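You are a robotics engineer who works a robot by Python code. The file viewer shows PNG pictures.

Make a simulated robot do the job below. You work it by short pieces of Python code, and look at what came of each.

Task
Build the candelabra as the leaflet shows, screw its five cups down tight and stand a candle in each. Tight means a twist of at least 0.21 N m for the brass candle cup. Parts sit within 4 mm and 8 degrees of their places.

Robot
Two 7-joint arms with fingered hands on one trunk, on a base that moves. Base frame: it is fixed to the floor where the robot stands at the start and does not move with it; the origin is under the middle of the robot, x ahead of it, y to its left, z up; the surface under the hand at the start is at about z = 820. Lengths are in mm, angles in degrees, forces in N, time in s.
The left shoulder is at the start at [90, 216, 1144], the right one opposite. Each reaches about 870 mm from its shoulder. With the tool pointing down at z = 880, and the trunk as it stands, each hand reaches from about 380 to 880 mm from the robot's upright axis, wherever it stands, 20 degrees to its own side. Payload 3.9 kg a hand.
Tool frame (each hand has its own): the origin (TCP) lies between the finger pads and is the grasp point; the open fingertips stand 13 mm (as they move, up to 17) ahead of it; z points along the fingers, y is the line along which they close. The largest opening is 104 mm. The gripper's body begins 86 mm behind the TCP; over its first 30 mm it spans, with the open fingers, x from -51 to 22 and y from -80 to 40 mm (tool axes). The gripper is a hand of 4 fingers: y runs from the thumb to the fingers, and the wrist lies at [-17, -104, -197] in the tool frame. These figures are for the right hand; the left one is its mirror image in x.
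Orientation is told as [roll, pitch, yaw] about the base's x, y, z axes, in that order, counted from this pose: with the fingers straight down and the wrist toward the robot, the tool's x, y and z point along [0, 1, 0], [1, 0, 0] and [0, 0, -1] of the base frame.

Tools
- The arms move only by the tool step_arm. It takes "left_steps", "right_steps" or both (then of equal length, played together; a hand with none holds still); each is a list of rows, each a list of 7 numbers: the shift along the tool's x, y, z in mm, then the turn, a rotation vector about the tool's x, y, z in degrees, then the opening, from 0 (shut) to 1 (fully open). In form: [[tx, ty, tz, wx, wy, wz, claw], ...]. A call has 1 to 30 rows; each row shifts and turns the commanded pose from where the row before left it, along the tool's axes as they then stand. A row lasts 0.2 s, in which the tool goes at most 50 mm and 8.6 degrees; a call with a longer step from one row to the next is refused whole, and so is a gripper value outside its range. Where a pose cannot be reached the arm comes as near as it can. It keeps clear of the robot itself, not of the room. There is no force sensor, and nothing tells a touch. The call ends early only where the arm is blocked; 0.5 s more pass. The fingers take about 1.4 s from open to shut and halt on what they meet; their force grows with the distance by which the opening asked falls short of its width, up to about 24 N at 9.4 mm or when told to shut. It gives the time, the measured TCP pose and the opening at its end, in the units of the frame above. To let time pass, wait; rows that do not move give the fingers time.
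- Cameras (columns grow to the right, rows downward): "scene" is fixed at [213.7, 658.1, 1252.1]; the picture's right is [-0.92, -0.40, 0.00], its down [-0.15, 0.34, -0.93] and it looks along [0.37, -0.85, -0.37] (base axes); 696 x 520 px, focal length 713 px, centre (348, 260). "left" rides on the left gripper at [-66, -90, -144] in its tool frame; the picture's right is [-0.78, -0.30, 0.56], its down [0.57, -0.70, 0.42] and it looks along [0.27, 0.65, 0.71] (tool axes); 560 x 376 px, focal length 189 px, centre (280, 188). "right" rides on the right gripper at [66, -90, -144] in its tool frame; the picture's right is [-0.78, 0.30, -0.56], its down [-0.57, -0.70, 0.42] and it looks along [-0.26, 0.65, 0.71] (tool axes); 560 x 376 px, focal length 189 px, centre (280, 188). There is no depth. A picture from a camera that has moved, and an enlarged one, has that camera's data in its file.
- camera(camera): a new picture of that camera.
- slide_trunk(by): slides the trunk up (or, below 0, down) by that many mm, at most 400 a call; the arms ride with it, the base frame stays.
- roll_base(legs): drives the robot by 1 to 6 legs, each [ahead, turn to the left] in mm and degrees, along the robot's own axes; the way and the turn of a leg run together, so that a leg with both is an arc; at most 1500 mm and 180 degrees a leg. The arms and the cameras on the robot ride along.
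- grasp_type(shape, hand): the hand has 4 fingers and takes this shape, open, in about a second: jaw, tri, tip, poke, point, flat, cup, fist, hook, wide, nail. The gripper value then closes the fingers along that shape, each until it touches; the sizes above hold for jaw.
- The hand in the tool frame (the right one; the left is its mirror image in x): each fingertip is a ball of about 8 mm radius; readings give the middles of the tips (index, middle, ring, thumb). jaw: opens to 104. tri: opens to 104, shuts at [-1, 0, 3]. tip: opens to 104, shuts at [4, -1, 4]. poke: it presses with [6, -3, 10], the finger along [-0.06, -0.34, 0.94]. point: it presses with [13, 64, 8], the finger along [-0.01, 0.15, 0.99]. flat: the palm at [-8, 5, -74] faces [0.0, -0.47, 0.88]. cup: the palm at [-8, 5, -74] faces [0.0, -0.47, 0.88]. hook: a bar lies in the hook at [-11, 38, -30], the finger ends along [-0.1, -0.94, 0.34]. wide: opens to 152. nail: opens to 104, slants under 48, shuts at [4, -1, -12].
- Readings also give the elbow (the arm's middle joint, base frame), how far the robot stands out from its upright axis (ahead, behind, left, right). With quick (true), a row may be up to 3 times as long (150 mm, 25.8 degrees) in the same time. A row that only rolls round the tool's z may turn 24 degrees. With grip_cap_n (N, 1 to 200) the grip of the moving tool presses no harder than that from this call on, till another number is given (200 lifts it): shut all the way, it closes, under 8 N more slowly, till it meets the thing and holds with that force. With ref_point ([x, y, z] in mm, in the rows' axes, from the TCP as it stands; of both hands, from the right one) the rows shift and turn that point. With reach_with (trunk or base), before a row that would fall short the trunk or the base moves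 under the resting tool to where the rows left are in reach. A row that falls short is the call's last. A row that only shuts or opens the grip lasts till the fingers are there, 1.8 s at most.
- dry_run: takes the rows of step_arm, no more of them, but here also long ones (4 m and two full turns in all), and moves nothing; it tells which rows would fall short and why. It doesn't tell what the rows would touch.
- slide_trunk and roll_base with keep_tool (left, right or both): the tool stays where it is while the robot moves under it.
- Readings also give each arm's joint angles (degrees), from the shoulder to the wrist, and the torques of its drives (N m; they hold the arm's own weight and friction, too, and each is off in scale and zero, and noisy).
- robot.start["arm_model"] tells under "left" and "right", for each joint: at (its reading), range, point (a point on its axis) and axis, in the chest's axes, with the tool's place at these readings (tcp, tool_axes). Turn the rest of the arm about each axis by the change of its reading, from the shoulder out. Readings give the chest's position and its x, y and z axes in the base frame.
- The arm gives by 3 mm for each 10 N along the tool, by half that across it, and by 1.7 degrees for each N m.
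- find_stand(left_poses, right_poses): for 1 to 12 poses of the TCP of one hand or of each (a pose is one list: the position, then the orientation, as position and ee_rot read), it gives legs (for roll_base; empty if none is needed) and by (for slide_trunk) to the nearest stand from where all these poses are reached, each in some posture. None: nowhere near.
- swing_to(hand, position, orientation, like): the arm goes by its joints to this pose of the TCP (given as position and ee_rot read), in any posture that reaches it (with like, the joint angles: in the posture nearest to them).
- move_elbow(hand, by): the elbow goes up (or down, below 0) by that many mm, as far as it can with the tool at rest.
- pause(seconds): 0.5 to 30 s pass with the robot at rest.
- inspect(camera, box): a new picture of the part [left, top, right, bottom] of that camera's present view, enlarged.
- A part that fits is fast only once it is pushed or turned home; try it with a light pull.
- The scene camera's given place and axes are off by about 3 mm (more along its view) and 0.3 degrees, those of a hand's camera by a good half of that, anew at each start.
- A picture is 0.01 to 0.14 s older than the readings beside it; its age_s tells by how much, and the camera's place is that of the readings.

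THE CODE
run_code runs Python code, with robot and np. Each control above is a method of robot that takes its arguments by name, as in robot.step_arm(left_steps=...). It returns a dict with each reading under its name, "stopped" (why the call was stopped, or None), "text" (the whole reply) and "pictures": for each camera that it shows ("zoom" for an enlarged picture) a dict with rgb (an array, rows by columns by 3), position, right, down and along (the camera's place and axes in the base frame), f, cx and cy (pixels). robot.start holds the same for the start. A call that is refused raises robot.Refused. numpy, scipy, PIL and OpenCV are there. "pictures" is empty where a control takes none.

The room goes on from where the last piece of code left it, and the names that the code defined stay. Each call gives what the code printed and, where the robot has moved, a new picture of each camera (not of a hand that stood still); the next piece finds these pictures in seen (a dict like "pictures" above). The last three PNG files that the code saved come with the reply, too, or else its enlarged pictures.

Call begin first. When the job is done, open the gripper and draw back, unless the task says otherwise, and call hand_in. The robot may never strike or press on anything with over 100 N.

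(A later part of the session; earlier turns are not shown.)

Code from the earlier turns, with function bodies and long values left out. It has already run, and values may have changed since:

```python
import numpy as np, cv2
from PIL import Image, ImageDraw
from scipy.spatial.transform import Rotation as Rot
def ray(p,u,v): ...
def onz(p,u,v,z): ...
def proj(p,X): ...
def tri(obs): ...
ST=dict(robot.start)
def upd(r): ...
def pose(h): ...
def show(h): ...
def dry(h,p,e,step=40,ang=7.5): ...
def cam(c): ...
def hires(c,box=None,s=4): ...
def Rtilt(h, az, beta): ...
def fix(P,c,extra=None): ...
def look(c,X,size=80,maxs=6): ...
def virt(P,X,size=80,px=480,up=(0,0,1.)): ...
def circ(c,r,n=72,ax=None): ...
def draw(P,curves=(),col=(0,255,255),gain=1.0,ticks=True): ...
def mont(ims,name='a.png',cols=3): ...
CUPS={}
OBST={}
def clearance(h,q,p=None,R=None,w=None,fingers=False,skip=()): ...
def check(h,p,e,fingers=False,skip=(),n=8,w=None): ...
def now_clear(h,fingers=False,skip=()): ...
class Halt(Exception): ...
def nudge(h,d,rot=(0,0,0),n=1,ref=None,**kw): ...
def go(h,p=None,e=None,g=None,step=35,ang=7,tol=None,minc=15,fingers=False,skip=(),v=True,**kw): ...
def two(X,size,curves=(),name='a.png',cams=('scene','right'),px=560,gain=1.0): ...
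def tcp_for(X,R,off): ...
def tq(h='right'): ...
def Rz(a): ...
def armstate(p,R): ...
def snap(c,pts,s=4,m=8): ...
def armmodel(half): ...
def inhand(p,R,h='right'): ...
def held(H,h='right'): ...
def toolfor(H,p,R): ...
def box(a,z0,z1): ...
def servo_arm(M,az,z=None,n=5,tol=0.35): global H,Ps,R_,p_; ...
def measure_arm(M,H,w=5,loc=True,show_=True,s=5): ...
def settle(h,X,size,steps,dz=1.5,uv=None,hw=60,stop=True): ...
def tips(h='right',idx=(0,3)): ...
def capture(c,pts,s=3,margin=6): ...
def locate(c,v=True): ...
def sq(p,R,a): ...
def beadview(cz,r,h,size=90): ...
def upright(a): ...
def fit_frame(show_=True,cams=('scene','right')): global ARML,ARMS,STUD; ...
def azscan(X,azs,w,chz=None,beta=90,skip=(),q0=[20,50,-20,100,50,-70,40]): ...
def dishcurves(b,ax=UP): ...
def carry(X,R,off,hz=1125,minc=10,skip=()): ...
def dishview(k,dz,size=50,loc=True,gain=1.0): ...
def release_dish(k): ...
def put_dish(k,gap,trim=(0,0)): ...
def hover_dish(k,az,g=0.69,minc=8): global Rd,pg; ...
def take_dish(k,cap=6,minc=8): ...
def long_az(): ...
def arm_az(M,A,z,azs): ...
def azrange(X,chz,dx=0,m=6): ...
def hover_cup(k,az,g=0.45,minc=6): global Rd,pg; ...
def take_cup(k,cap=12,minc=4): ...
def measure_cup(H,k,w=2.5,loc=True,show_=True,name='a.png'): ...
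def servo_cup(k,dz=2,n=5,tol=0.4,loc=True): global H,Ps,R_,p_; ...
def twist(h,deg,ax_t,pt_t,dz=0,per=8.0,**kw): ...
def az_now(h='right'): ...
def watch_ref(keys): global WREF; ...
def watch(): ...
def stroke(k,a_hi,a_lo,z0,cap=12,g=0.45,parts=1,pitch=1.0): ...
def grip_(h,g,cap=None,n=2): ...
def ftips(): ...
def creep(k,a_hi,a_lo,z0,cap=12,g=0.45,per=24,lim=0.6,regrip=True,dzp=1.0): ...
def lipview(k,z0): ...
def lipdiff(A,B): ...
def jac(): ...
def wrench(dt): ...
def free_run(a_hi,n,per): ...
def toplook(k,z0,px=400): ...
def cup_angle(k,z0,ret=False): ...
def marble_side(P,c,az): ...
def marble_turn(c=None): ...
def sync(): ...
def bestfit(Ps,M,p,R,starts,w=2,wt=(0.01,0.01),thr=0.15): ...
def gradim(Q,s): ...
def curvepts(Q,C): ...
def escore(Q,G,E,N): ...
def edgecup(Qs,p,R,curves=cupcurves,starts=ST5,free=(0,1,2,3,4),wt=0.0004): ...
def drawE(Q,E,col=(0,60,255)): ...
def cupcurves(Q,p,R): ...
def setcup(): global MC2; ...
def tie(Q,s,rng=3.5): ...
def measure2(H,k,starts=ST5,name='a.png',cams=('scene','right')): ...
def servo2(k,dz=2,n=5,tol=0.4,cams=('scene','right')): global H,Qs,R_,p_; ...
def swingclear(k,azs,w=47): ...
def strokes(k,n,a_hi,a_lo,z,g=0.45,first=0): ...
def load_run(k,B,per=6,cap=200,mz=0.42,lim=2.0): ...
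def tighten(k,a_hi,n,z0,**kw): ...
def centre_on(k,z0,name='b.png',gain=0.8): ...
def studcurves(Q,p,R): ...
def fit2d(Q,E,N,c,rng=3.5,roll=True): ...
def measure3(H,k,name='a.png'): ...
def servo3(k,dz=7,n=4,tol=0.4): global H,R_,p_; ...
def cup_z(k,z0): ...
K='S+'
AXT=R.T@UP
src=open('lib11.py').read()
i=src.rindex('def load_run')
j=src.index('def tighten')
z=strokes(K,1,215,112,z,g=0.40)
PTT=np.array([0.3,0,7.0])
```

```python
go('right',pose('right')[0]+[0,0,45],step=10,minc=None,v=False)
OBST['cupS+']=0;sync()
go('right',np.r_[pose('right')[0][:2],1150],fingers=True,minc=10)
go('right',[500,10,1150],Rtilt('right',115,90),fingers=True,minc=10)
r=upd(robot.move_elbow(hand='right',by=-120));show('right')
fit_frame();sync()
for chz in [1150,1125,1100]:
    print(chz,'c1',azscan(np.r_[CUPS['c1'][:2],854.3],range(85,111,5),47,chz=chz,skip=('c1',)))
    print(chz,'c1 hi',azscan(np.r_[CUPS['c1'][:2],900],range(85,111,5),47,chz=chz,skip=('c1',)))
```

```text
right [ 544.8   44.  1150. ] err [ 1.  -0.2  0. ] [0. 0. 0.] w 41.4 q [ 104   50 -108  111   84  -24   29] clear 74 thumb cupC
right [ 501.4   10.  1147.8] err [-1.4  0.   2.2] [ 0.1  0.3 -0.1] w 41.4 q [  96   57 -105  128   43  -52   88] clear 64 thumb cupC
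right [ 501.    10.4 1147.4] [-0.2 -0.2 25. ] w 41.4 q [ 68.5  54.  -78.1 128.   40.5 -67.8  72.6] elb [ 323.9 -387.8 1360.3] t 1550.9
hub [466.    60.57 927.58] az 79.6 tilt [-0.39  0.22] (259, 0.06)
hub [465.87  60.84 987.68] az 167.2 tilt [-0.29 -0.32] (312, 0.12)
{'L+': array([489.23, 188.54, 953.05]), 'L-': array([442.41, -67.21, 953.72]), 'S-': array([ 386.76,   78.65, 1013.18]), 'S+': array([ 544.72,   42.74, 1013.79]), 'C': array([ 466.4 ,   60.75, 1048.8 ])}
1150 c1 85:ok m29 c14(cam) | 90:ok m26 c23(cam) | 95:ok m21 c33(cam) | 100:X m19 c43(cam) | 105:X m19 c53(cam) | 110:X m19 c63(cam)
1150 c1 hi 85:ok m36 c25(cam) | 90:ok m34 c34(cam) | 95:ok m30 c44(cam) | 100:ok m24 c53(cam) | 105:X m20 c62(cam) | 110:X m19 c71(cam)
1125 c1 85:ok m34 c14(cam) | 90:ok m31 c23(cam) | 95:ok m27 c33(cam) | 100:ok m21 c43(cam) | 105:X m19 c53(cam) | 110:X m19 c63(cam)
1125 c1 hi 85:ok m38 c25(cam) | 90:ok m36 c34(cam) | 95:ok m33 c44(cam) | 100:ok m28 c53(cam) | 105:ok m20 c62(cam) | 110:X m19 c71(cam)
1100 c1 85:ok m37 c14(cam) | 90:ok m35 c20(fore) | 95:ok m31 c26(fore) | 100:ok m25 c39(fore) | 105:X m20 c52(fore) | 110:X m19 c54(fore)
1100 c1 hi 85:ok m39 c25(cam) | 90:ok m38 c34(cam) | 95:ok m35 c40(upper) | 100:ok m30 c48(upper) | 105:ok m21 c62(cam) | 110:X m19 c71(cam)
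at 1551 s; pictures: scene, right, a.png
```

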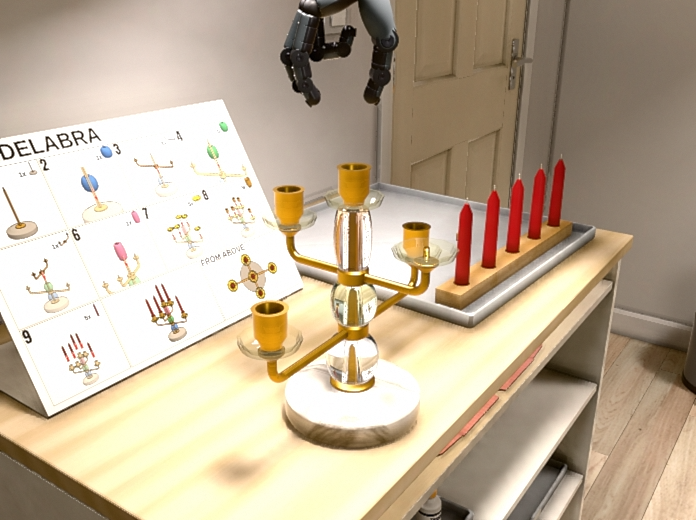

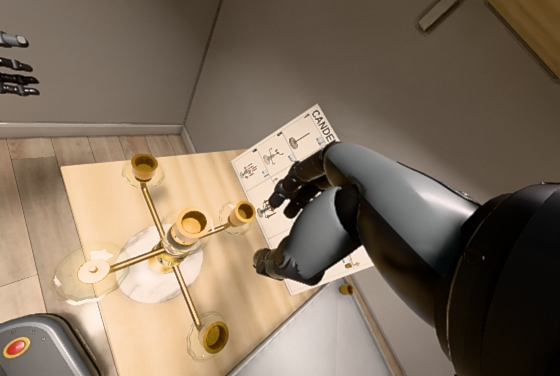

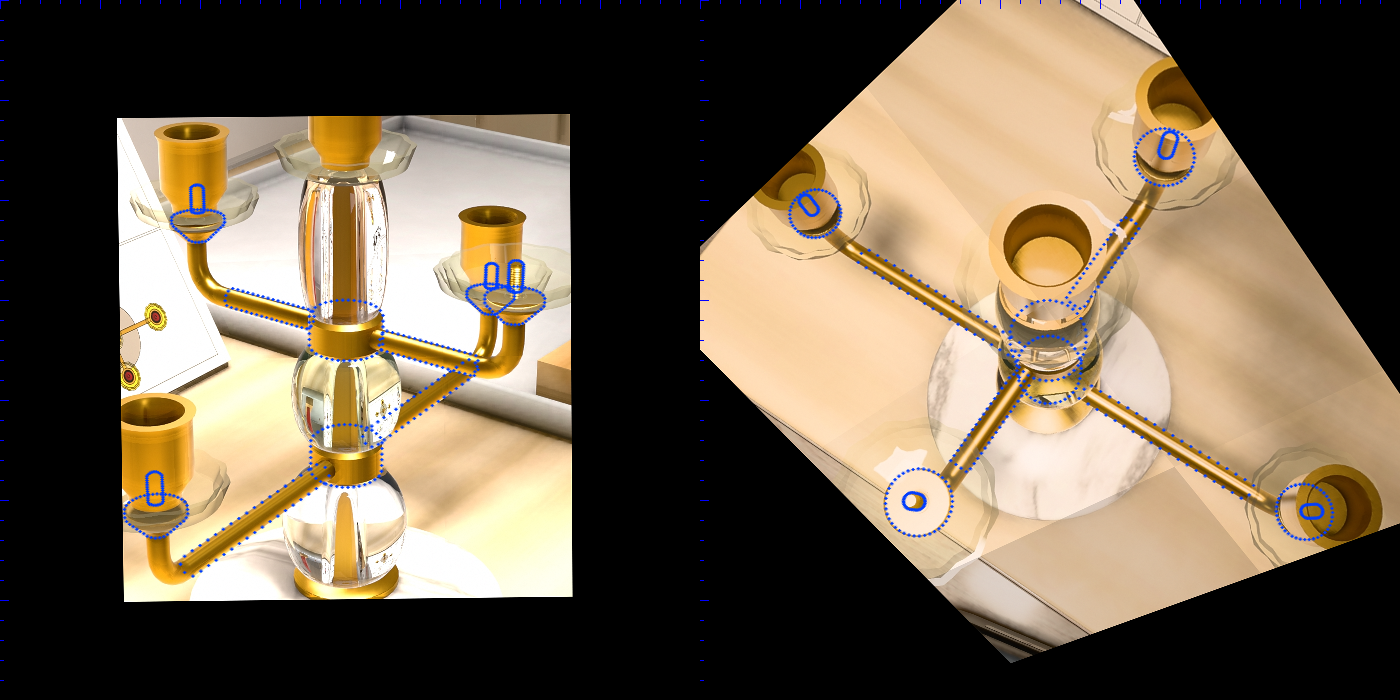

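```python
open('lib11.py','a').write('''
def safe_slide(by,minc=25):
    c0=list(ST['chest position']);p,R=pose('right')
    ST['chest position']=[c0[0],c0[1],c0[2]+by]
    try: c=clearance('right',np.array(ST['right_joint angles']),p+[0,0,by],R,ST['right_grip_width'],True)
    finally: ST['chest position']=c0
    if c[0]<minc: raise Halt('slide clearance %s'%(c,))
    upd(robot.slide_trunk(by=by));print('chest',ST['chest position'],ST['right_position'],'elbow',ST['right_elbow'],now_clear('right',True),'left',ST['left_position'])
''')
exec(open('lib11.py').read())
go('right',[560,-150,1200],Rtilt('right',105,90),fingers=True,minc=10)
go('right',[680,-350,1270],Rtilt('right',93,90),g=0.45,fingers=True,minc=10)
safe_slide(-130);safe_slide(-130)
```

```text
right [ 560.1 -151.1 1201.7] err [-0.1  1.1 -1.7] [-0.1 -0.4 -0.2] w 41.4 q [ 68  79 -70 129  58 -59  60] clear 211 index cupS+
right [ 670.1 -336.2 1267. ] [-1.5 -4.8  2.2] w 45.7 q [ 68.7  84.1 -65.7 102.1  70.4 -53.   40.6] elb [ 218.9 -472.8 1438.6] t 1554.6
Traceback (most recent call last):
  File "code185", line 12, in <module>
    go('right',[680,-350,1270],Rtilt('right',93,90),g=0.45,fingers=True,minc=10)
    ~~^^^^^^^^^^^^^^^^^^^^^^^^^^^^^^^^^^^^^^^^^^^^^^^^^^^^^^^^^^^^^^^^^^^^^^^^^^
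Halt: time: 1554.6
left_position: [450.0, 521.9, 872.4]
left_ee_rot: [-79.5, 66.1, 91.9]
left_grip_width: 103.7
left_shape: jaw
left_fingertips: [[-12.2, 58.9, 3.2], [10.5, 60.2, 4.2], [35.5, 60.0, 0.1], [0.1, -60.1, 1.0]]
left_joint angles: [-17.0, 14.1, 26.0, 68.2, -95.3, 25.9, -108.2]
left_joint torques: [3.07, 5.25, 3.44, 4.82, 0.72, 0.1, -0.06]
left_elbow: [6.9, 307.8, 1115.7]
right_position: [670.
at 1555 s; pictures: scene, right, left
```

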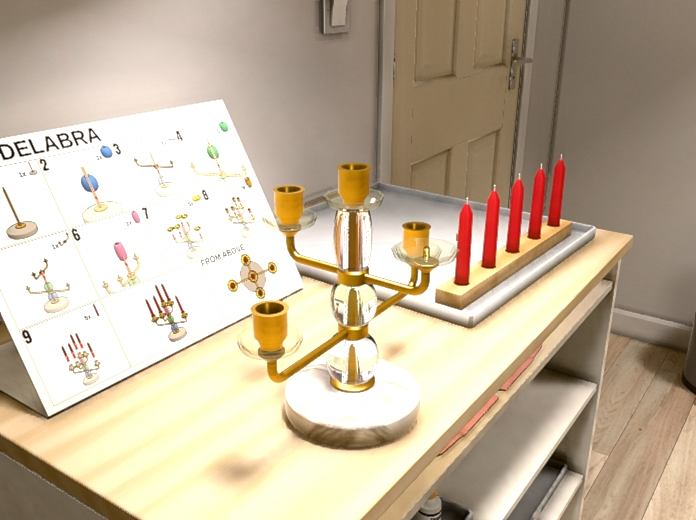

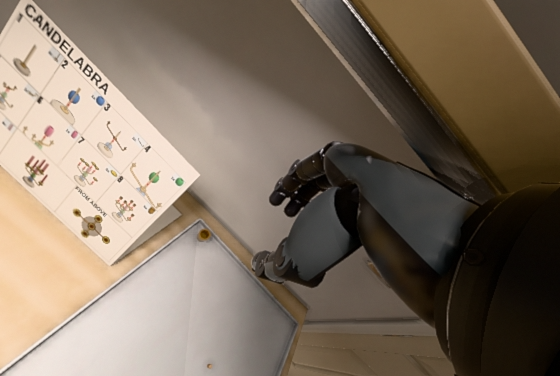

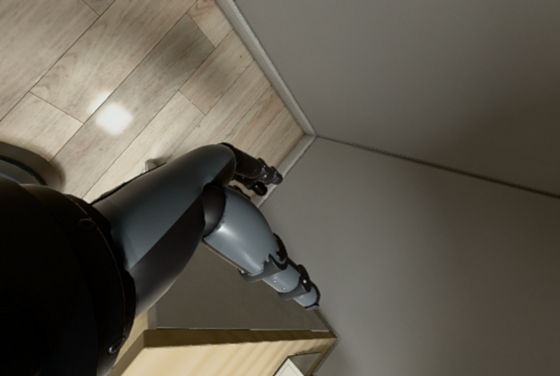

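```python
print({k:ST[k] for k in ST if k not in ('pictures','text','arm_model') and not k.startswith('left_')})
print(ST.get('text','')[-900:])
P=fix(hires('right',None,2),'right');PCUP=P
Image.fromarray(np.clip(P['rgb']*1.5,0,255).astype(np.uint8)).save('a.png')
```

```text
{'stopped': None, 'time': 1554.6, 'right_position': [670.1, -336.2, 1267.0], 'right_ee_rot': [-1.5, -4.8, 2.2], 'right_grip_width': 45.7, 'right_shape': 'tri', 'right_fingertips': [[10.6, 31.0, 4.2], [-10.7, 30.7, 4.0], [-29.0, -6.3, -53.3], [0.5, -32.5, 3.4]], 'right_joint angles': [68.7, 84.1, -65.7, 102.1, 70.4, -53.0, 40.6], 'right_joint torques': [19.56, 16.7, 18.31, -11.71, -3.25, 1.2, -0.11], 'right_elbow': [218.9, -472.8, 1438.6], 'trunk travel left (down, up)': [-840.0, 100.0], 'robot x, y, heading': [-0.8, 2.1, -0.0], 'stands out': [735.0, 235.0, 579.0, 542.0], 'chest position': [-4.5, 3.7, 1386.5], 'chest axes': [[1.0, 0.0006, 0.0031], [-0.0006, 1.0, -0.0031], [-0.0031, 0.0031, 1.0]], "left joints allow a turn about the tool's z of": [10.0, -80.0], "right joints allow a turn about the tool's z of": [130.0, -80.0], 'left hand out of reach, approached as far as the arm can': 'row 1', 'right hand out of reach, approached as far as the arm can': 'row 1'}
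 4.2], [35.5, 60.0, 0.1], [0.1, -60.1, 1.0]]
left_joint angles: [-17.0, 14.1, 26.0, 68.2, -95.3, 25.9, -108.2]
left_joint torques: [3.07, 5.25, 3.44, 4.82, 0.72, 0.1, -0.06]
left_elbow: [6.9, 307.8, 1115.7]
right_position: [670.1, -336.2, 1267.0]
right_ee_rot: [-1.5, -4.8, 2.2]
right_grip_width: 45.7
right_shape: tri
right_fingertips: [[10.6, 31.0, 4.2], [-10.7, 30.7, 4.0], [-29.0, -6.3, -53.3], [0.5, -32.5, 3.4]]
right_joint angles: [68.7, 84.1, -65.7, 102.1, 70.4, -53.0, 40.6]
right_joint torques: [19.56, 16.7, 18.31, -11.71, -3.25, 1.2, -0.11]
right_elbow: [218.9, -472.8, 1438.6]
right joints allow a turn about the tool's z of: [130.0, -80.0]
trunk travel left (down, up): [-840.0, 100.0]
robot x, y, heading: [-0.8, 2.1, -0.0]
stands out: [735.0, 235.0, 579.0, 542.0]
chest position: [-4.5, 3.7, 1386.5]
chest axes: [[1.0, 0.0006, 0.0031], [-0.0006, 1.0, -0.0031], [-0.0031, 0.0031, 1.0]]
at 1555 s; pictures: a.png
```

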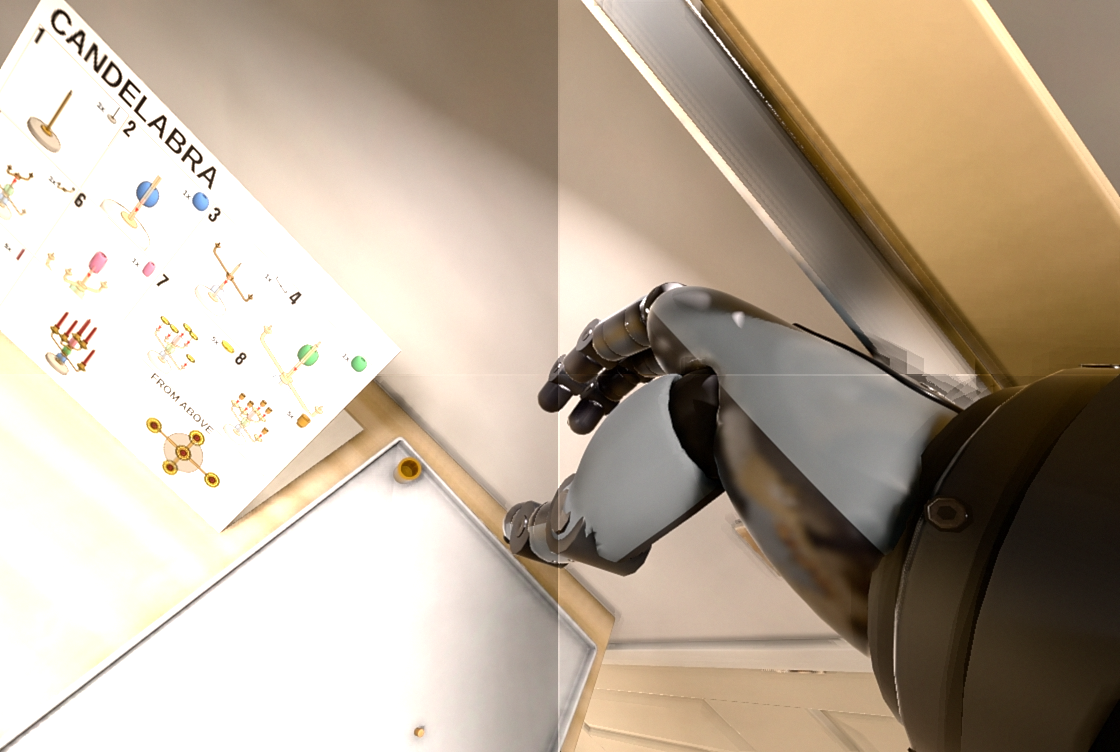

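```python
t_hit=tq();q_hit=list(ST['right_joint angles']);p_hit,R_hit=pose('right');J_hit=jac()
nudge('right',[-45,35,-25],n=3);show('right');print(tq(),ST['chest position'])
nudge('right',[-15,10,-10],n=2);show('right');print(tq(),ST['chest position'])
dt=t_hit-tq();x=np.linalg.lstsq(J_hit,dt,rcond=None)[0];print('wrench at tcp',x,np.linalg.norm(x[:3]))
F=x[:3];M=x[3:];r0=np.cross(F,M)/F.dot(F)*1000;print('line of action through',p_hit+r0,'dir',F/np.linalg.norm(F))
PCUP2=fix(cam('right'),'right');Image.fromarray(cv2.resize(np.clip(PCUP2['rgb']*1.4,0,255).astype(np.uint8),None,fx=2,fy=2)).save('a.png')
```

```text
right [ 631.  -313.1 1247.9] [-0.1 -0.4  2.9] w 45.7 q [ 70.   88.4 -68.  110.8  73.3 -55.1  44.5] elb [ 206.6 -480.8 1447.3] t 1555.6
[12.81  6.22 12.4  -1.71 -0.84  0.35  0.06] [-0.4, 0.9, 1385.2]
right [ 616.  -303.8 1239.1] [ 0.1 -0.3  2.9] w 45.7 q [ 68.6  90.  -68.1 115.   71.1 -54.6  47.9] elb [ 194.9 -486.9 1445.4] t 1556.4
[11.76  6.29 11.82 -1.29 -0.95  0.49  0.13] [0.9, -1.0, 1384.8]
wrench at tcp [ 17.94 -19.78  18.56   2.19   3.54   1.97] 32.51934449686971
line of action through [ 571.04 -331.26 1367.99] dir [ 0.55 -0.61  0.57]
at 1556 s; pictures: scene, right, left, a.png
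```

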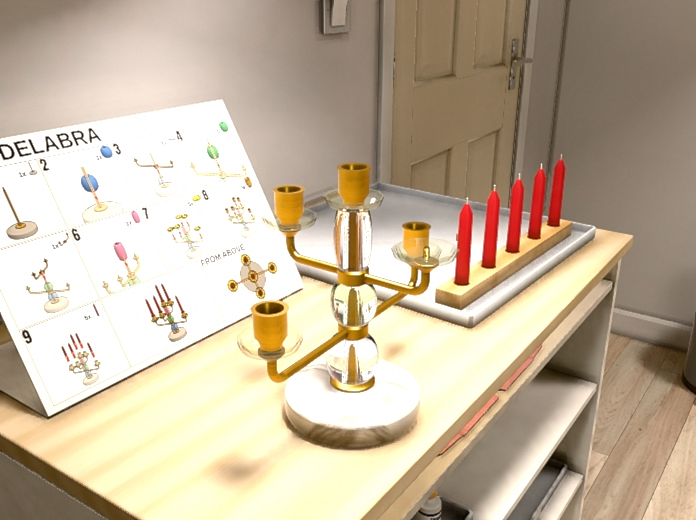

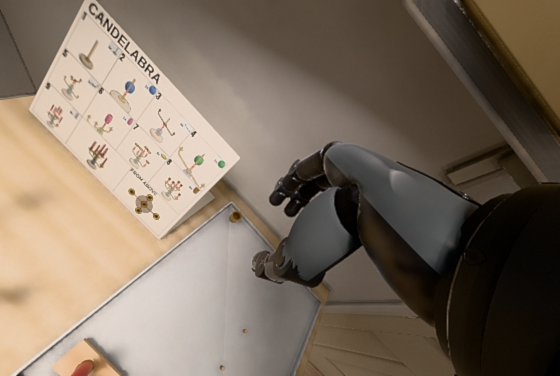

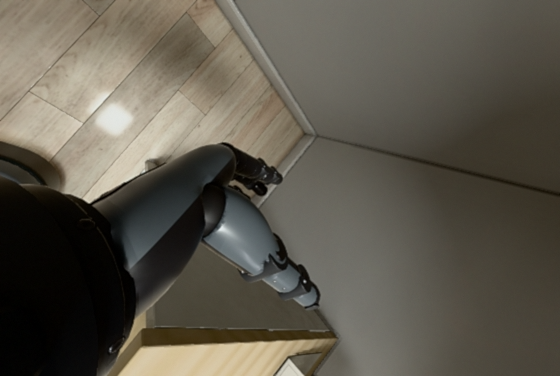

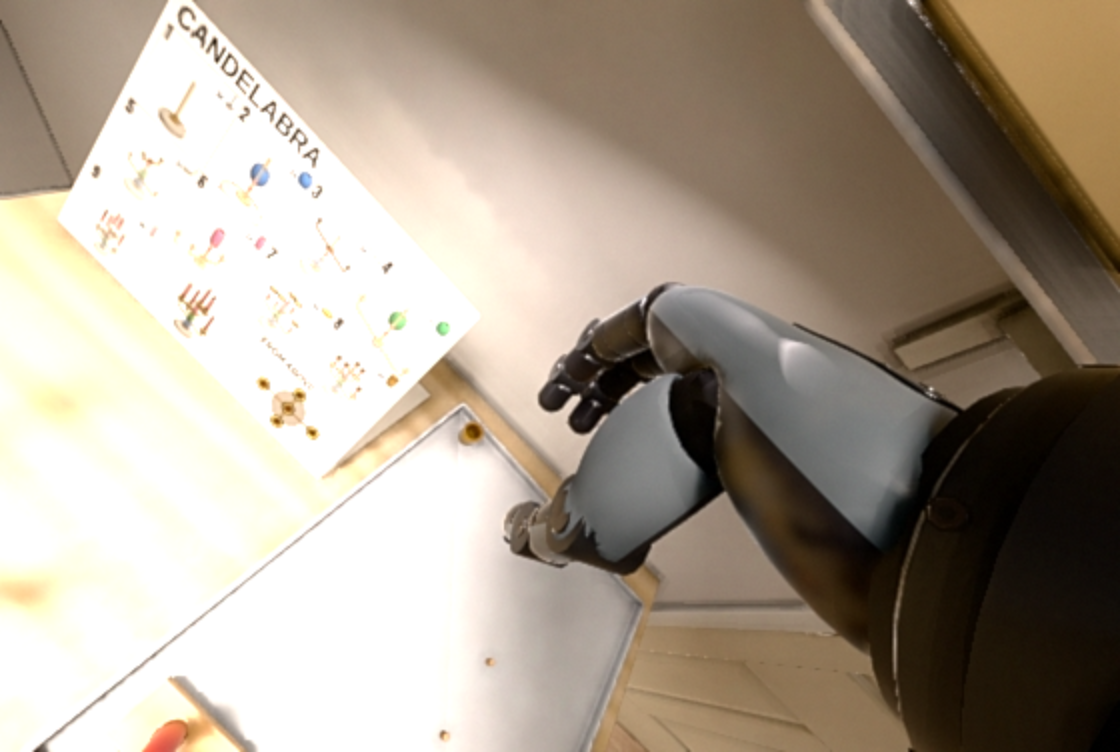

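```python
def plane(P,a,b,s=1):
    o,d1=ray(P,a[0]/s,a[1]/s);_,d2=ray(P,b[0]/s,b[1]/s);n=np.cross(d1,d2);n/=np.linalg.norm(n);return o,n
def line2(A,B):
    (o1,n1),(o2,n2)=A,B;d=np.cross(n1,n2);d/=np.linalg.norm(d)
    out=[np.linalg.solve([n1,n2,[0,1,0]],[n1@o1,n2@o2,y]) for y in (-100,-250,-400)];return np.array(out),d,np.degrees(np.arccos(abs(n1@n2)))
print('lower edge',line2(plane(PCUP,(583,0),(845,325)),plane(PCUP2,(810,18),(1075,365),2)))
print('door bottom',line2(plane(PCUP,(700,0),(1000,385)),plane(PCUP2,(920,0),(1120,282),2)))
print(PCUP['position'],PCUP2['position'])
o,d=ray(PCUP2,808/2,8/2);print(o,d,[o+d*t for t in (150,200,250,300)])
mont([cv2.resize(np.clip(PCUP['rgb']*1.5,0,255).astype(np.uint8)[:420,500:],(620,420)),cv2.resize(np.clip(PCUP2['rgb']*1.5,0,255).astype(np.uint8)[:210,250:],(620,420))],'a.png')
```

```text
lower edge (array([[ 714.51, -100.  , 1387.77],
       [ 678.83, -250.  , 1387.53],
       [ 643.15, -400.  , 1387.28]]), array([-0.23, -0.97, -0.  ]), np.float64(8.91445887736585))
door bottom (array([[ 686.48, -100.  , 1400.91],
       [ 667.39, -250.  , 1401.51],
       [ 648.31, -400.  , 1402.11]]), array([-0.13, -0.99,  0.  ]), np.float64(6.59742752785995))
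[ 570.62 -272.24 1398.51] [ 528.05 -244.13 1380.72]
[ 528.05 -244.13 1380.72] [ 0.99 -0.09  0.05] [array([ 677.23, -257.89, 1388.3 ]), array([ 726.95, -262.48, 1390.83]), array([ 776.68, -267.06, 1393.36]), array([ 826.4 , -271.65, 1395.88])]
at 1556 s; pictures: a.png
```

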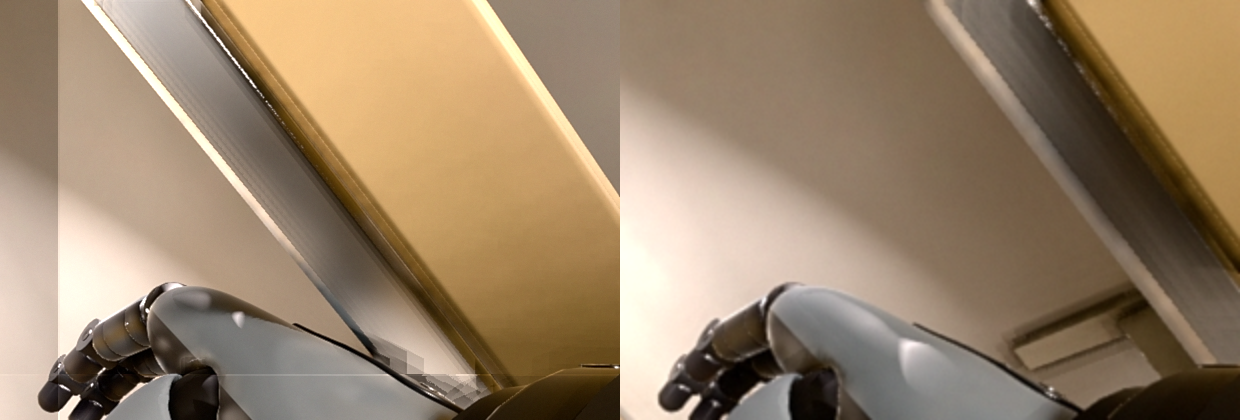

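```python
for i,(dx,dz) in enumerate([(0,0),(0,40),(0,80),(0,130),(50,0),(100,0),(150,0),(200,0),(260,0)]):
    OBST['hood%d'%i]=(np.array([685+dx,-200-0.16*dx,1395+dz]),np.array([600+dx,-700-0.16*dx,1395+dz]),12)
print(now_clear('right',True))
go('right',[560,-250,1200],Rtilt('right',100,90),step=20,fingers=True,minc=10)
Rs=Rtilt('right',110,45);print(Rs,dry('right',[560,-220,1200],Rs),check('right',[560,-220,1200],Rs,True))
```

```text
(np.float64(32.271536033014044), 'palm', 'hood0')
right [ 560.9 -250.9 1198.9] err [-0.9  0.9  1.1] [0.4 0.2 0. ] w 45.7 q [ 63  94 -69 129  62 -51  54] clear 100 palm hood0
[[-0.24  0.94 -0.24]
 [ 0.66  0.34  0.66]
 [ 0.71 -0.   -0.71]] every row is in reach
right fingertips at the last pose, as now bent (base frame): [[586.0, -200.0, 1205.0], [591.0, -214.0, 1190.0], [574.0, -278.0, 1218.0], [530.0, -229.0, 1199.0]] (np.float64(89.40042268412674), 'fore', 'hood0', np.float64(1.0))
at 1558 s; pictures: scene, right
```

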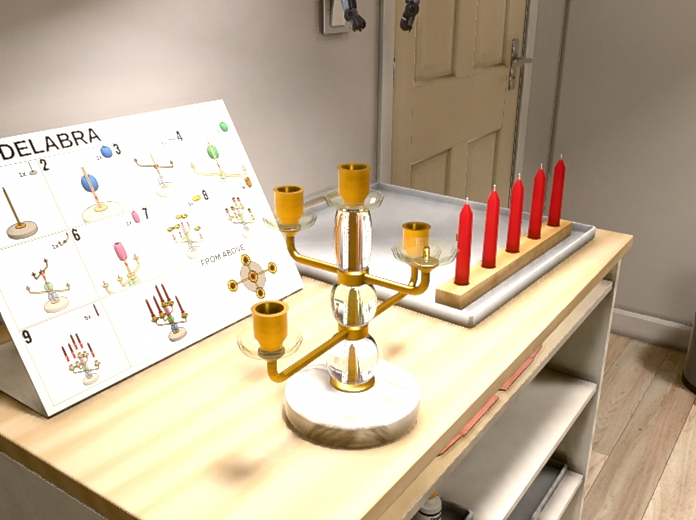

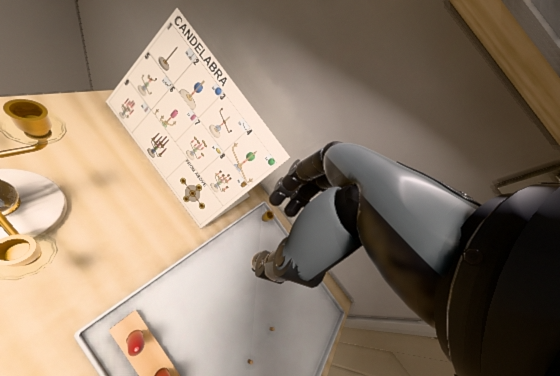

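```python
R1=Rtilt('right',170,90);Rs=Rot.from_rotvec(R1[:,0]*np.radians(-50)).as_matrix()@R1
v=Rs@np.array([-0.26,0.65,0.71]);print(v,np.degrees(np.arctan2(v[1],v[0])),Rs[:,2])
go('right',[540,-190,1170],Rtilt('right',150,90),step=25,fingers=True,minc=25)
print(dry('right',[540,-150,1200],Rs),check('right',[540,-150,1200],Rs,True))
```

```text
[0.42 0.9  0.04] 64.87154355640125 [ 0.13  0.75 -0.64]
right [ 538.9 -189.2 1171.4] err [ 1.1 -0.8 -1.4] [-0.2 -0.1  0.2] w 45.7 q [ 66  86 -68 120 103 -44 -16] clear 106 fore hood0
every row is in reach
right fingertips at the last pose, as now bent (base frame): [[535.0, -126.0, 1221.0], [556.0, -130.0, 1221.0], [563.0, -201.0, 1229.0], [538.0, -168.0, 1173.0]] (np.float64(107.61342220566422), 'fore', 'hood0', np.float64(0.12))
at 1560 s; pictures: scene, right
```

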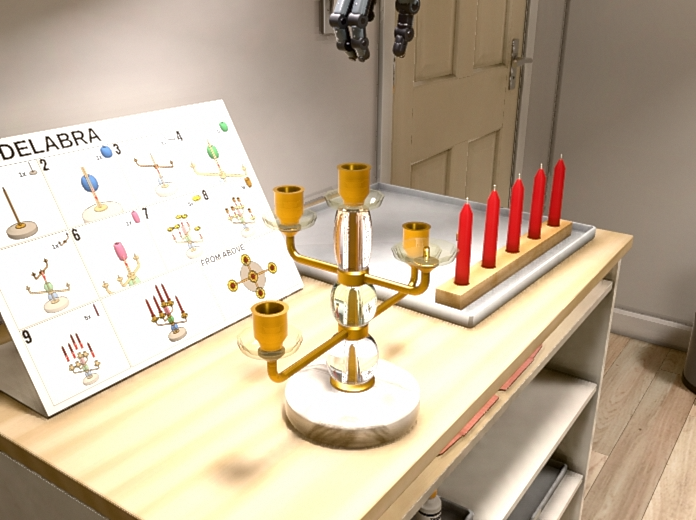

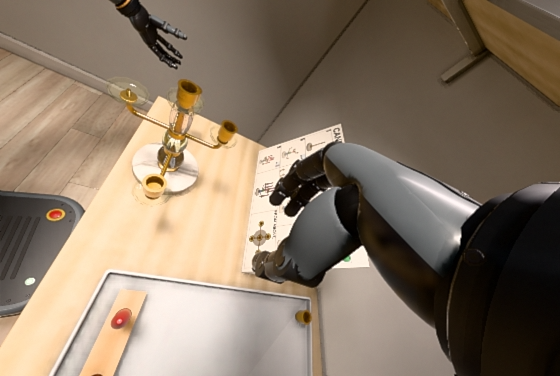

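```python
for i,(dx,dz) in enumerate([(0,0),(0,40),(0,80),(0,130),(50,0),(100,0),(150,0),(200,0),(260,0)]):
    OBST['hood%d'%i]=(np.array([765+dx,300-0.16*dx,1395+dz]),np.array([595+dx,-700-0.16*dx,1395+dz]),12)
go('right',[540,-150,1200],Rs,step=20,ang=5,fingers=True,minc=40)
PS1=fix(hires('right',None,2),'right')
def pano(P,az0=-40,az1=140,el0=-40,el1=65,k=7):
    A,E=np.meshgrid(np.radians(np.arange(az1,az0,-1/k)),np.radians(np.arange(el1,el0,-1/k)))
    D=np.stack([np.cos(E)*np.cos(A),np.cos(E)*np.sin(A),np.sin(E)],-1);uv=proj(P,P['position']+D*500).astype(np.float32);uv[(D@P['along'])<0.1]=-99
    im=np.clip(cv2.remap(P['rgb'],uv[...,0],uv[...,1],cv2.INTER_LINEAR)*1.6,0,255).astype(np.uint8)
    for a in range(az0,az1,20): cv2.putText(im,str(a),((az1-a)*k,12),0,0.4,(0,255,255))
    for e in range(-40,el1,20): cv2.putText(im,str(e),(0,(el1-e)*k),0,0.4,(0,255,255))
    return im
print(PS1['position']);mont([pano(PS1)],'a.png')
```

```text
right [ 540.3 -150.3 1198.7] err [-0.3  0.3  1.3] [ 0.1  0.  -0.2] w 45.7 q [ 23  64 -20  98 150 -58 -80] clear 135 fore hood0
[ 450.45 -299.65 1225.84]
at 1563 s; pictures: scene, right, a.png
```

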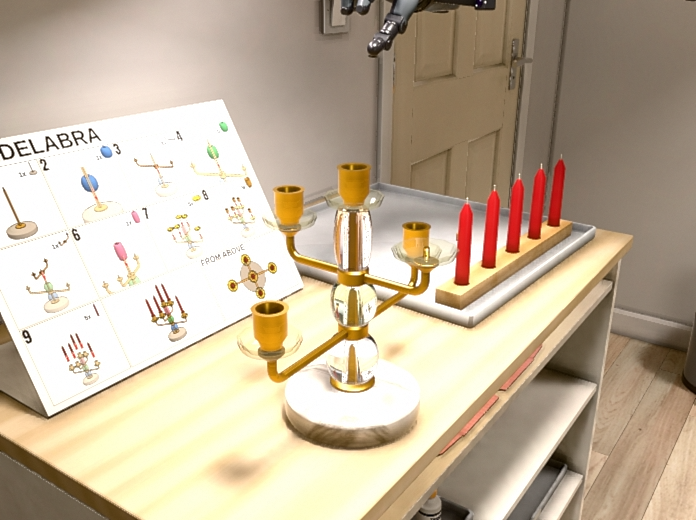

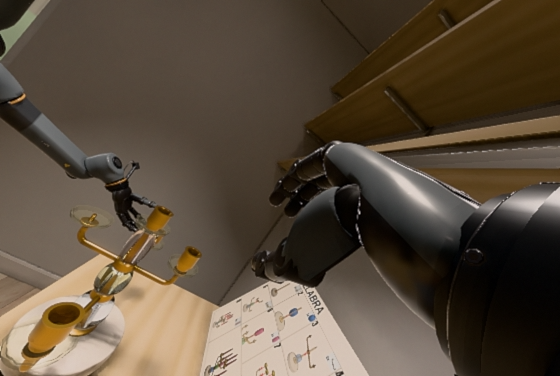

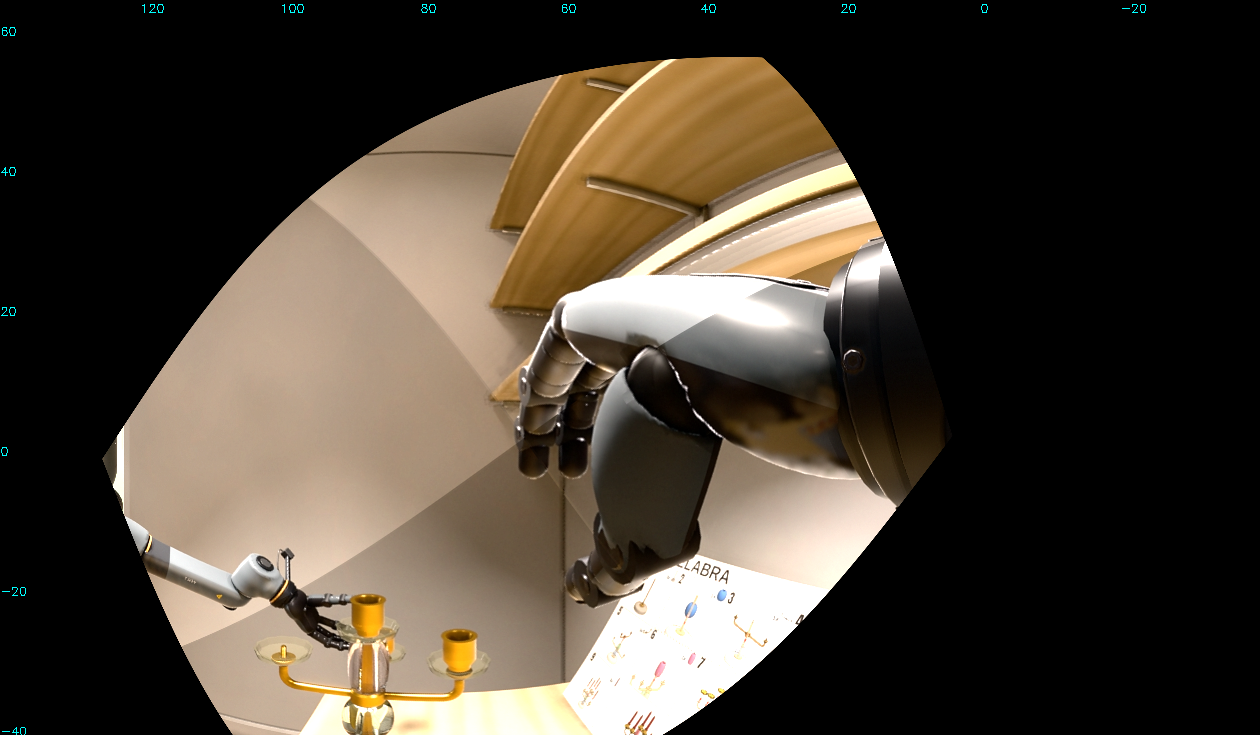

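```python
go('right',[540,-190,1170],Rtilt('right',150,90),step=20,ang=6,fingers=True,minc=40)
go('right',[600,-320,1140],Rtilt('right',100,90),step=25,fingers=True,minc=40)
safe_slide(-90)
go('right',[620,-330,1120],Rtilt('right',95,90),step=25,fingers=True,minc=40)
safe_slide(-85)
go('right',[660,-340,1085],Rtilt('right',93,90),step=25,fingers=True,minc=40)
safe_slide(-85)
X=np.r_[CUPS['c1'][:2],827+23.5];Rd=Rtilt('right',92,90);pg=tcp_for(X,Rd,[-0.6,-1.0,3.8])
print(dry('right',pg+[-10,0,110],Rd),check('right',pg+[-10,0,110],Rd,True))
```

```text
right [ 539.9 -189.1 1172. ] err [ 0.1 -0.9 -2. ] [ 0.1 -0.1  0.2] w 45.7 q [ 47  80 -47 119  96 -53 -14] clear 100 fore hood0
right [ 601.7 -321.6 1135.8] err [-1.7  1.6  4.2] [-0.4 -0.1 -0.3] w 45.7 q [ 40  85 -51 113  62 -46  38] clear 99 fore hood0
chest [0.4, 0.9, 1296.8] [600.6, -321.0, 1047.4] elbow [179.7, -496.0, 1298.0] (np.float64(136.92078490407422), 'index', 'leaf11') left [454.8, 517.7, 782.6]
right [ 619.8 -329.5 1119.9] err [ 0.2 -0.5  0.1] [ 0.1 -0.3  0.1] w 45.7 q [ 48  86 -48 111  69 -56  40] clear 92 fore hood0
chest [0.3, -0.3, 1212.0] [620.6, -329.6, 1036.5] elbow [195.0, -489.0, 1227.7] (np.float64(125.5111362076895), 'index', 'leaf11') left [454.5, 519.4, 698.2]
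right [ 660.9 -338.5 1082.2] err [-0.9 -1.5  2.8] [-0.2  0.1  0.1] w 45.7 q [ 57  80 -48 100  72 -63  35] clear 87 fore hood0
chest [-0.4, -0.4, 1127.7] [661.4, -339.4, 999.9] elbow [225.8, -476.7, 1147.8] (np.float64(102.32846585257434), 'index', 'leaf11') left [454.0, 518.3, 612.8]
every row is in reach
right fingertips at the last pose, as now bent (base frame): [[833.0, -316.0, 958.0], [834.0, -337.0, 958.0], [797.0, -357.0, 1017.0], [771.0, -328.0, 960.0]] (np.float64(62.99324222885264), 'cam', 'leaf11', np.float64(1.0))
at 1574 s; pictures: scene, right, left
```

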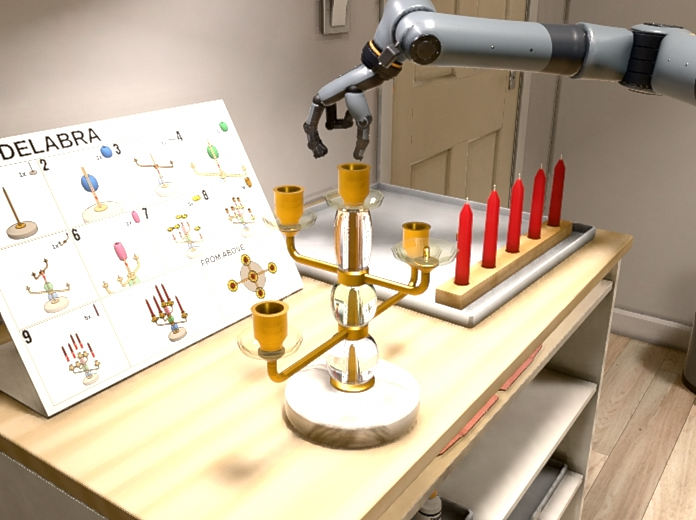

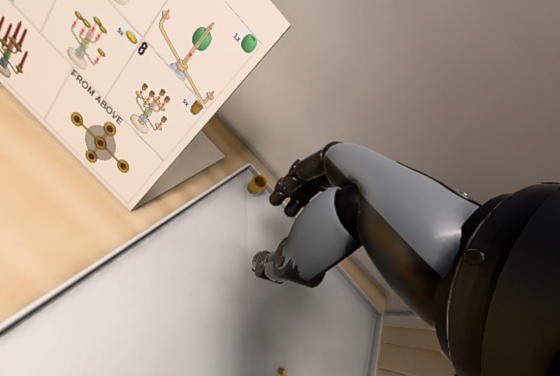

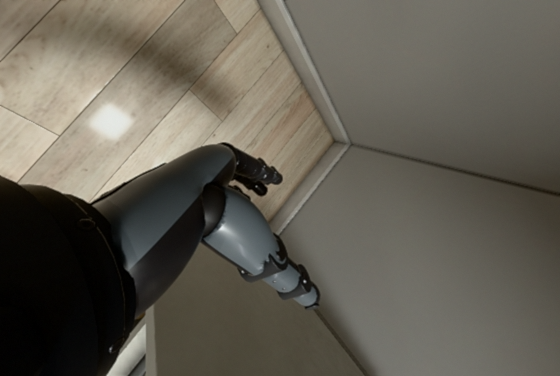

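```python
Xc=CUPS['c1']+[10,0,-20]
QA=virt(look('right',Xc,200),Xc,180,560)
go('right',[750,-345,965],Rd,step=20,fingers=True,minc=30)
QB=virt(look('right',Xc,200),Xc,180,560)
mont([draw(Q,[circ(CUPS['c1'],16.3)],gain=1.5) for Q in (QA,QB)],'a.png')
```

```text
right [ 749.1 -344.2  963. ] err [ 0.9 -0.8  2. ] [ 0.  -0.2 -0.1] w 45.7 q [ 65  61 -53  73  69 -61  24] clear 82 index c1
at 1575 s; pictures: scene, right, a.png
```

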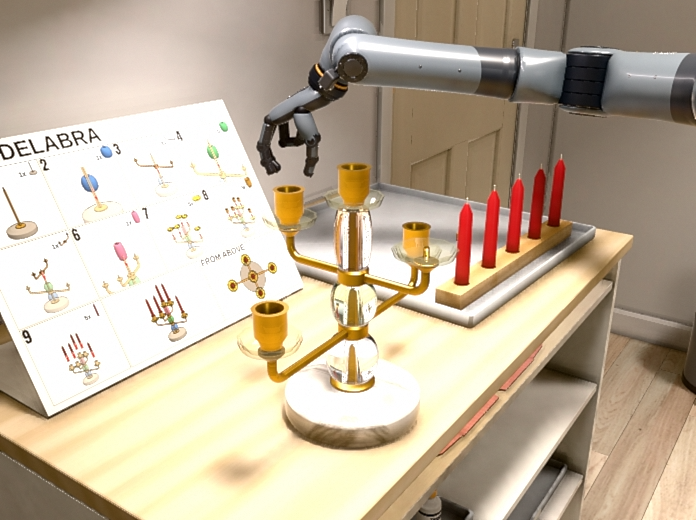

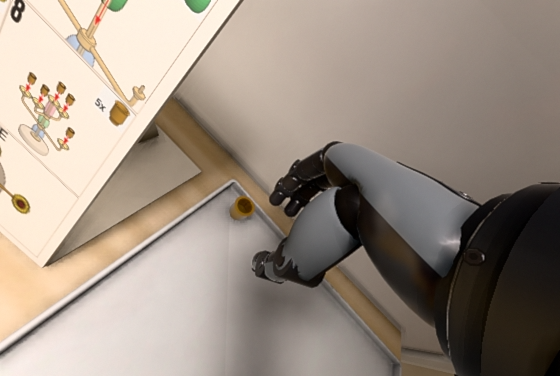

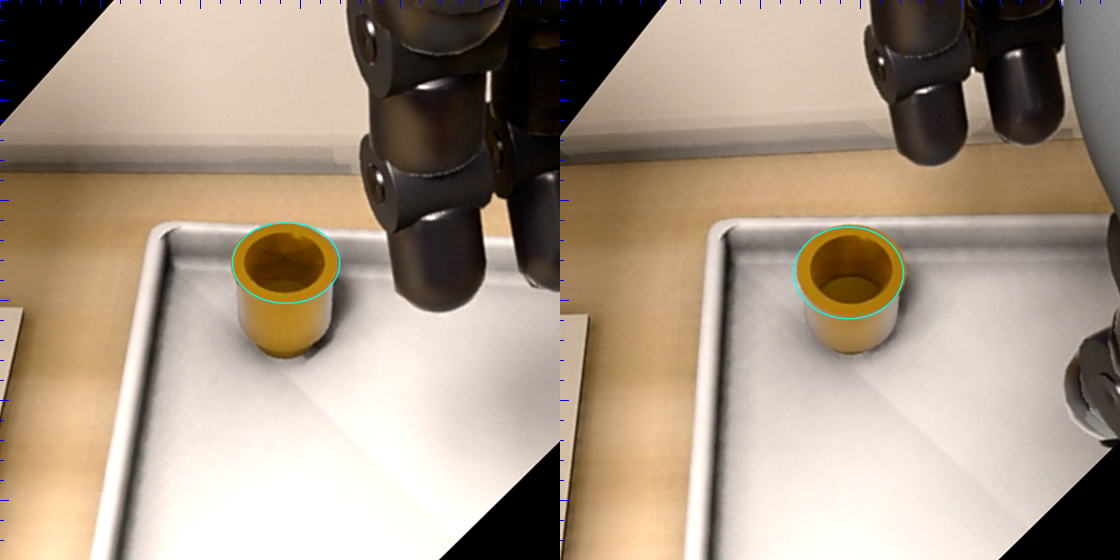

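```python
print('corner',tri([(QA,160,228),(QB,158,225)]))
print('far rim',[ (onz(QA,350,229,zz),onz(QB,420,218,zz),onz(QB,220,220,zz)) for zz in (838,843)])
print('rim foot',onz(QB,400,256,827),onz(QB,200,257,827))
print('table back',onz(QB,20,163,820),onz(QB,440,143,820),onz(QA,200,173,820))
print('cup',tri([(QA,286,263),(QB,290,272)]))
print(dry('right',pg+[0,0,35],Rd),check('right',pg+[0,0,35],Rd,True,('c1',)))
mont([QB['rgb']],'a.png')
```

```text
corner (array([ 859.73, -293.7 ,  835.36]), array([0.68, 0.68]))
far rim [(array([ 844.65, -356.17,  838.  ]), array([ 837.24, -381.37,  838.  ]), array([ 854.3 , -315.14,  838.  ])), (array([ 840.16, -354.92,  843.  ]), array([ 833.96, -379.55,  843.  ]), array([ 850.71, -314.56,  843.  ]))]
rim foot [ 830.88 -373.19  827.  ] [ 848.62 -306.08  827.  ]
table back [ 913.07 -250.06  820.  ] [ 880.7  -407.34  820.  ] [ 899.32 -311.94  820.  ]
cup (array([ 812.12, -327.82,  863.04]), array([0.23, 0.23]))
every row is in reach
right fingertips at the last pose, as now bent (base frame): [[844.0, -318.0, 886.0], [845.0, -339.0, 886.0], [808.0, -359.0, 944.0], [782.0, -330.0, 887.0]] (np.float64(33.23005709315433), 'cam', 'leaf11', np.float64(1.0))
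at 1575 s; pictures: scene, a.png
```

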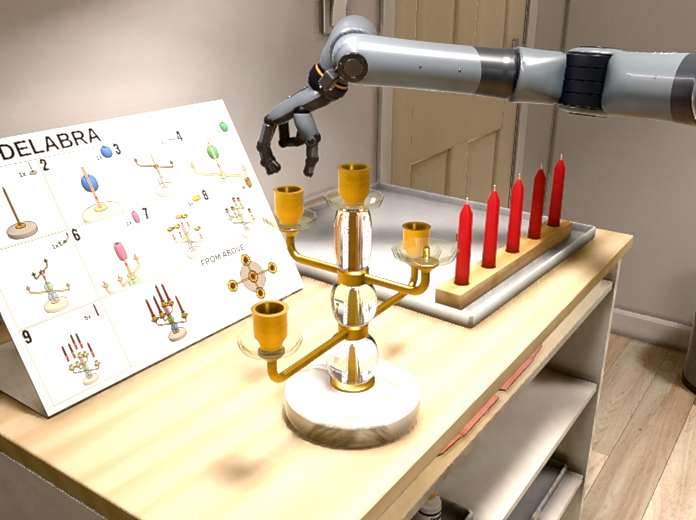

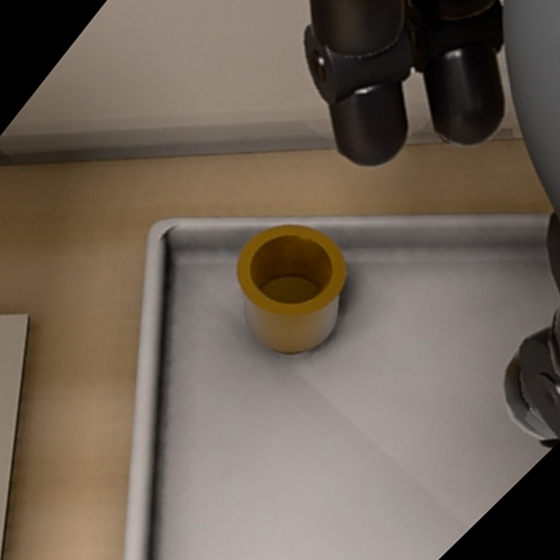

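```python
pg=pg+[0,0,4]
go('right',pg+[-8,0,65],Rd,g=0.41,step=15,fingers=True,minc=20,skip=('c1',))
go('right',pg+[0,0,30],Rd,step=10,tol=0.9,fingers=True,minc=20,skip=('c1',))
Qs=two(CUPS['c1']-[0,0,10],110,[circ(CUPS['c1'],16.3)]+[circ(t*[1,1,0]+[0,0,863.4],8) for t in tips('right',(0,1,3))],'a.png',cams=('right',),px=500,gain=1.6)
print(dry('right',pg,Rd),check('right',pg,Rd,True,('c1',)))
```

```text
right [ 805.9 -329.4  922.5] err [-0.7  2.4  0.8] [ 0.  -0.1 -0.1] w 43.0 q [ 72  44 -56  46  69 -56  14] clear 50 cam leaf11
right [ 813.7 -328.2  888.5] err [-0.5  1.2 -0.2] [ 0.  -0.1  0.1] w 43.0 q [ 71  39 -57  38  69 -52  11] clear 33 cam leaf11
every row is in reach
right fingertips at the last pose, as now bent (base frame): [[842.0, -316.0, 854.0], [842.0, -336.0, 854.0], [807.0, -356.0, 912.0], [783.0, -327.0, 855.0]] (np.float64(26.60609724156648), 'cam', 'leaf11', np.float64(1.0))
at 1579 s; pictures: scene, right, a.png
```

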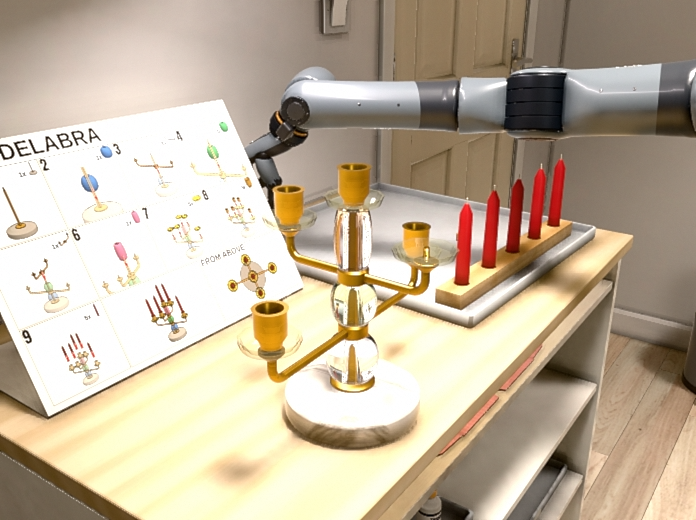

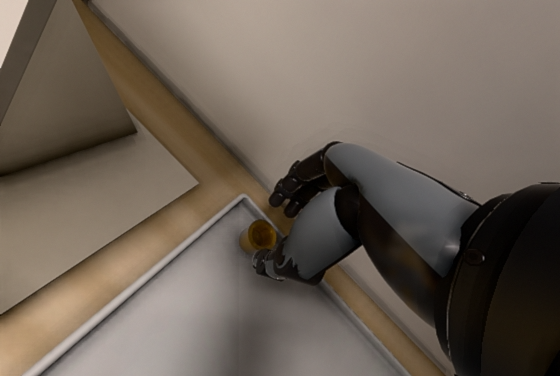

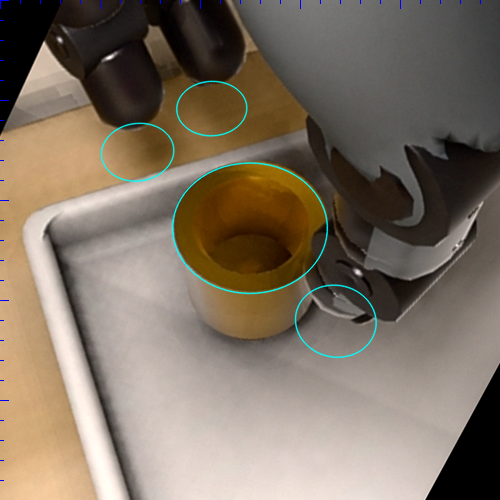

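```python
take_cup('c1',minc=15)
go('right',[750,-345,965],Rd,step=20,fingers=True,minc=25)
go('right',[640,-340,1000],Rtilt('right',95,90),step=25,fingers=True,minc=30)
safe_slide(85)
go('right',[590,-320,1040],Rtilt('right',100,90),step=25,fingers=True,minc=30)
safe_slide(85)
go('right',[570,-300,1065],Rtilt('right',110,90),step=25,fingers=True,minc=30)
safe_slide(88)
```

```text
width 33.5 [[9.0, 25.4, 3.8], [-11.0, 25.4, 3.2], [-29.0, -6.3, -53.3], [-0.5, -24.2, 2.7]]
width 23.6 [[7.9, 18.6, 4.5], [-10.4, 18.3, 3.8], [-29.4, -7.0, -55.1], [0.2, -23.1, 3.2]]
width 21.9 [[7.9, 18.6, 4.5], [-10.4, 18.3, 3.8], [-29.7, -7.6, -62.9], [-0.2, -21.0, 3.4]]
21.9 [[7.9, 18.6, 4.5], [-10.7, 17.0, 3.1], [-30.5, -4.2, -63.1], [-0.2, -21.0, 3.4]]
right [ 750.8 -343.7  965.8] err [-0.8 -1.3 -0.8] [ 0.2 -0.2 -0. ] w 21.5 q [ 66  61 -54  73  69 -61  24] clear 91 index2 leaf11
right [ 640.4 -341.4  999.7] err [-0.4  1.4  0.3] [ 0.  -0.3  0.1] w 21.5 q [ 55  84 -47 105  75 -62  34] clear 121 index leaf11
chest [0.4, -0.2, 1212.3] [641.1, -342.3, 1084.5] elbow [208.1, -484.7, 1237.5] (np.float64(95.55821910518418), 'fore', 'hood0') left [455.4, 518.2, 695.8]
right [ 589.8 -319.3 1038.7] err [ 0.2 -0.7  1.3] [ 0.   0.4 -0.1] w 22.0 q [ 45  92 -46 118  72 -52  37] clear 149 thumb cand0
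chest [-0.6, 0.4, 1296.6] [590.5, -320.6, 1123.5] elbow [167.9, -496.7, 1335.9] (np.float64(115.7506571622344), 'fore', 'hood0') left [455.2, 517.6, 782.0]
right [ 569.8 -300.9 1066.7] err [ 0.2  0.9 -1.7] [0.1 0.4 0.3] w 22.0 q [ 39  91 -49 121  70 -43  30] clear 142 thumb cand0
chest [0.7, -0.2, 1384.0] [568.6, -300.6, 1153.8] elbow [163.1, -501.8, 1406.6] (np.float64(117.58185930169546), 'wrist', 'hood0') left [455.5, 517.7, 868.4]
at 1596 s; pictures: scene, right, left, c.png
```

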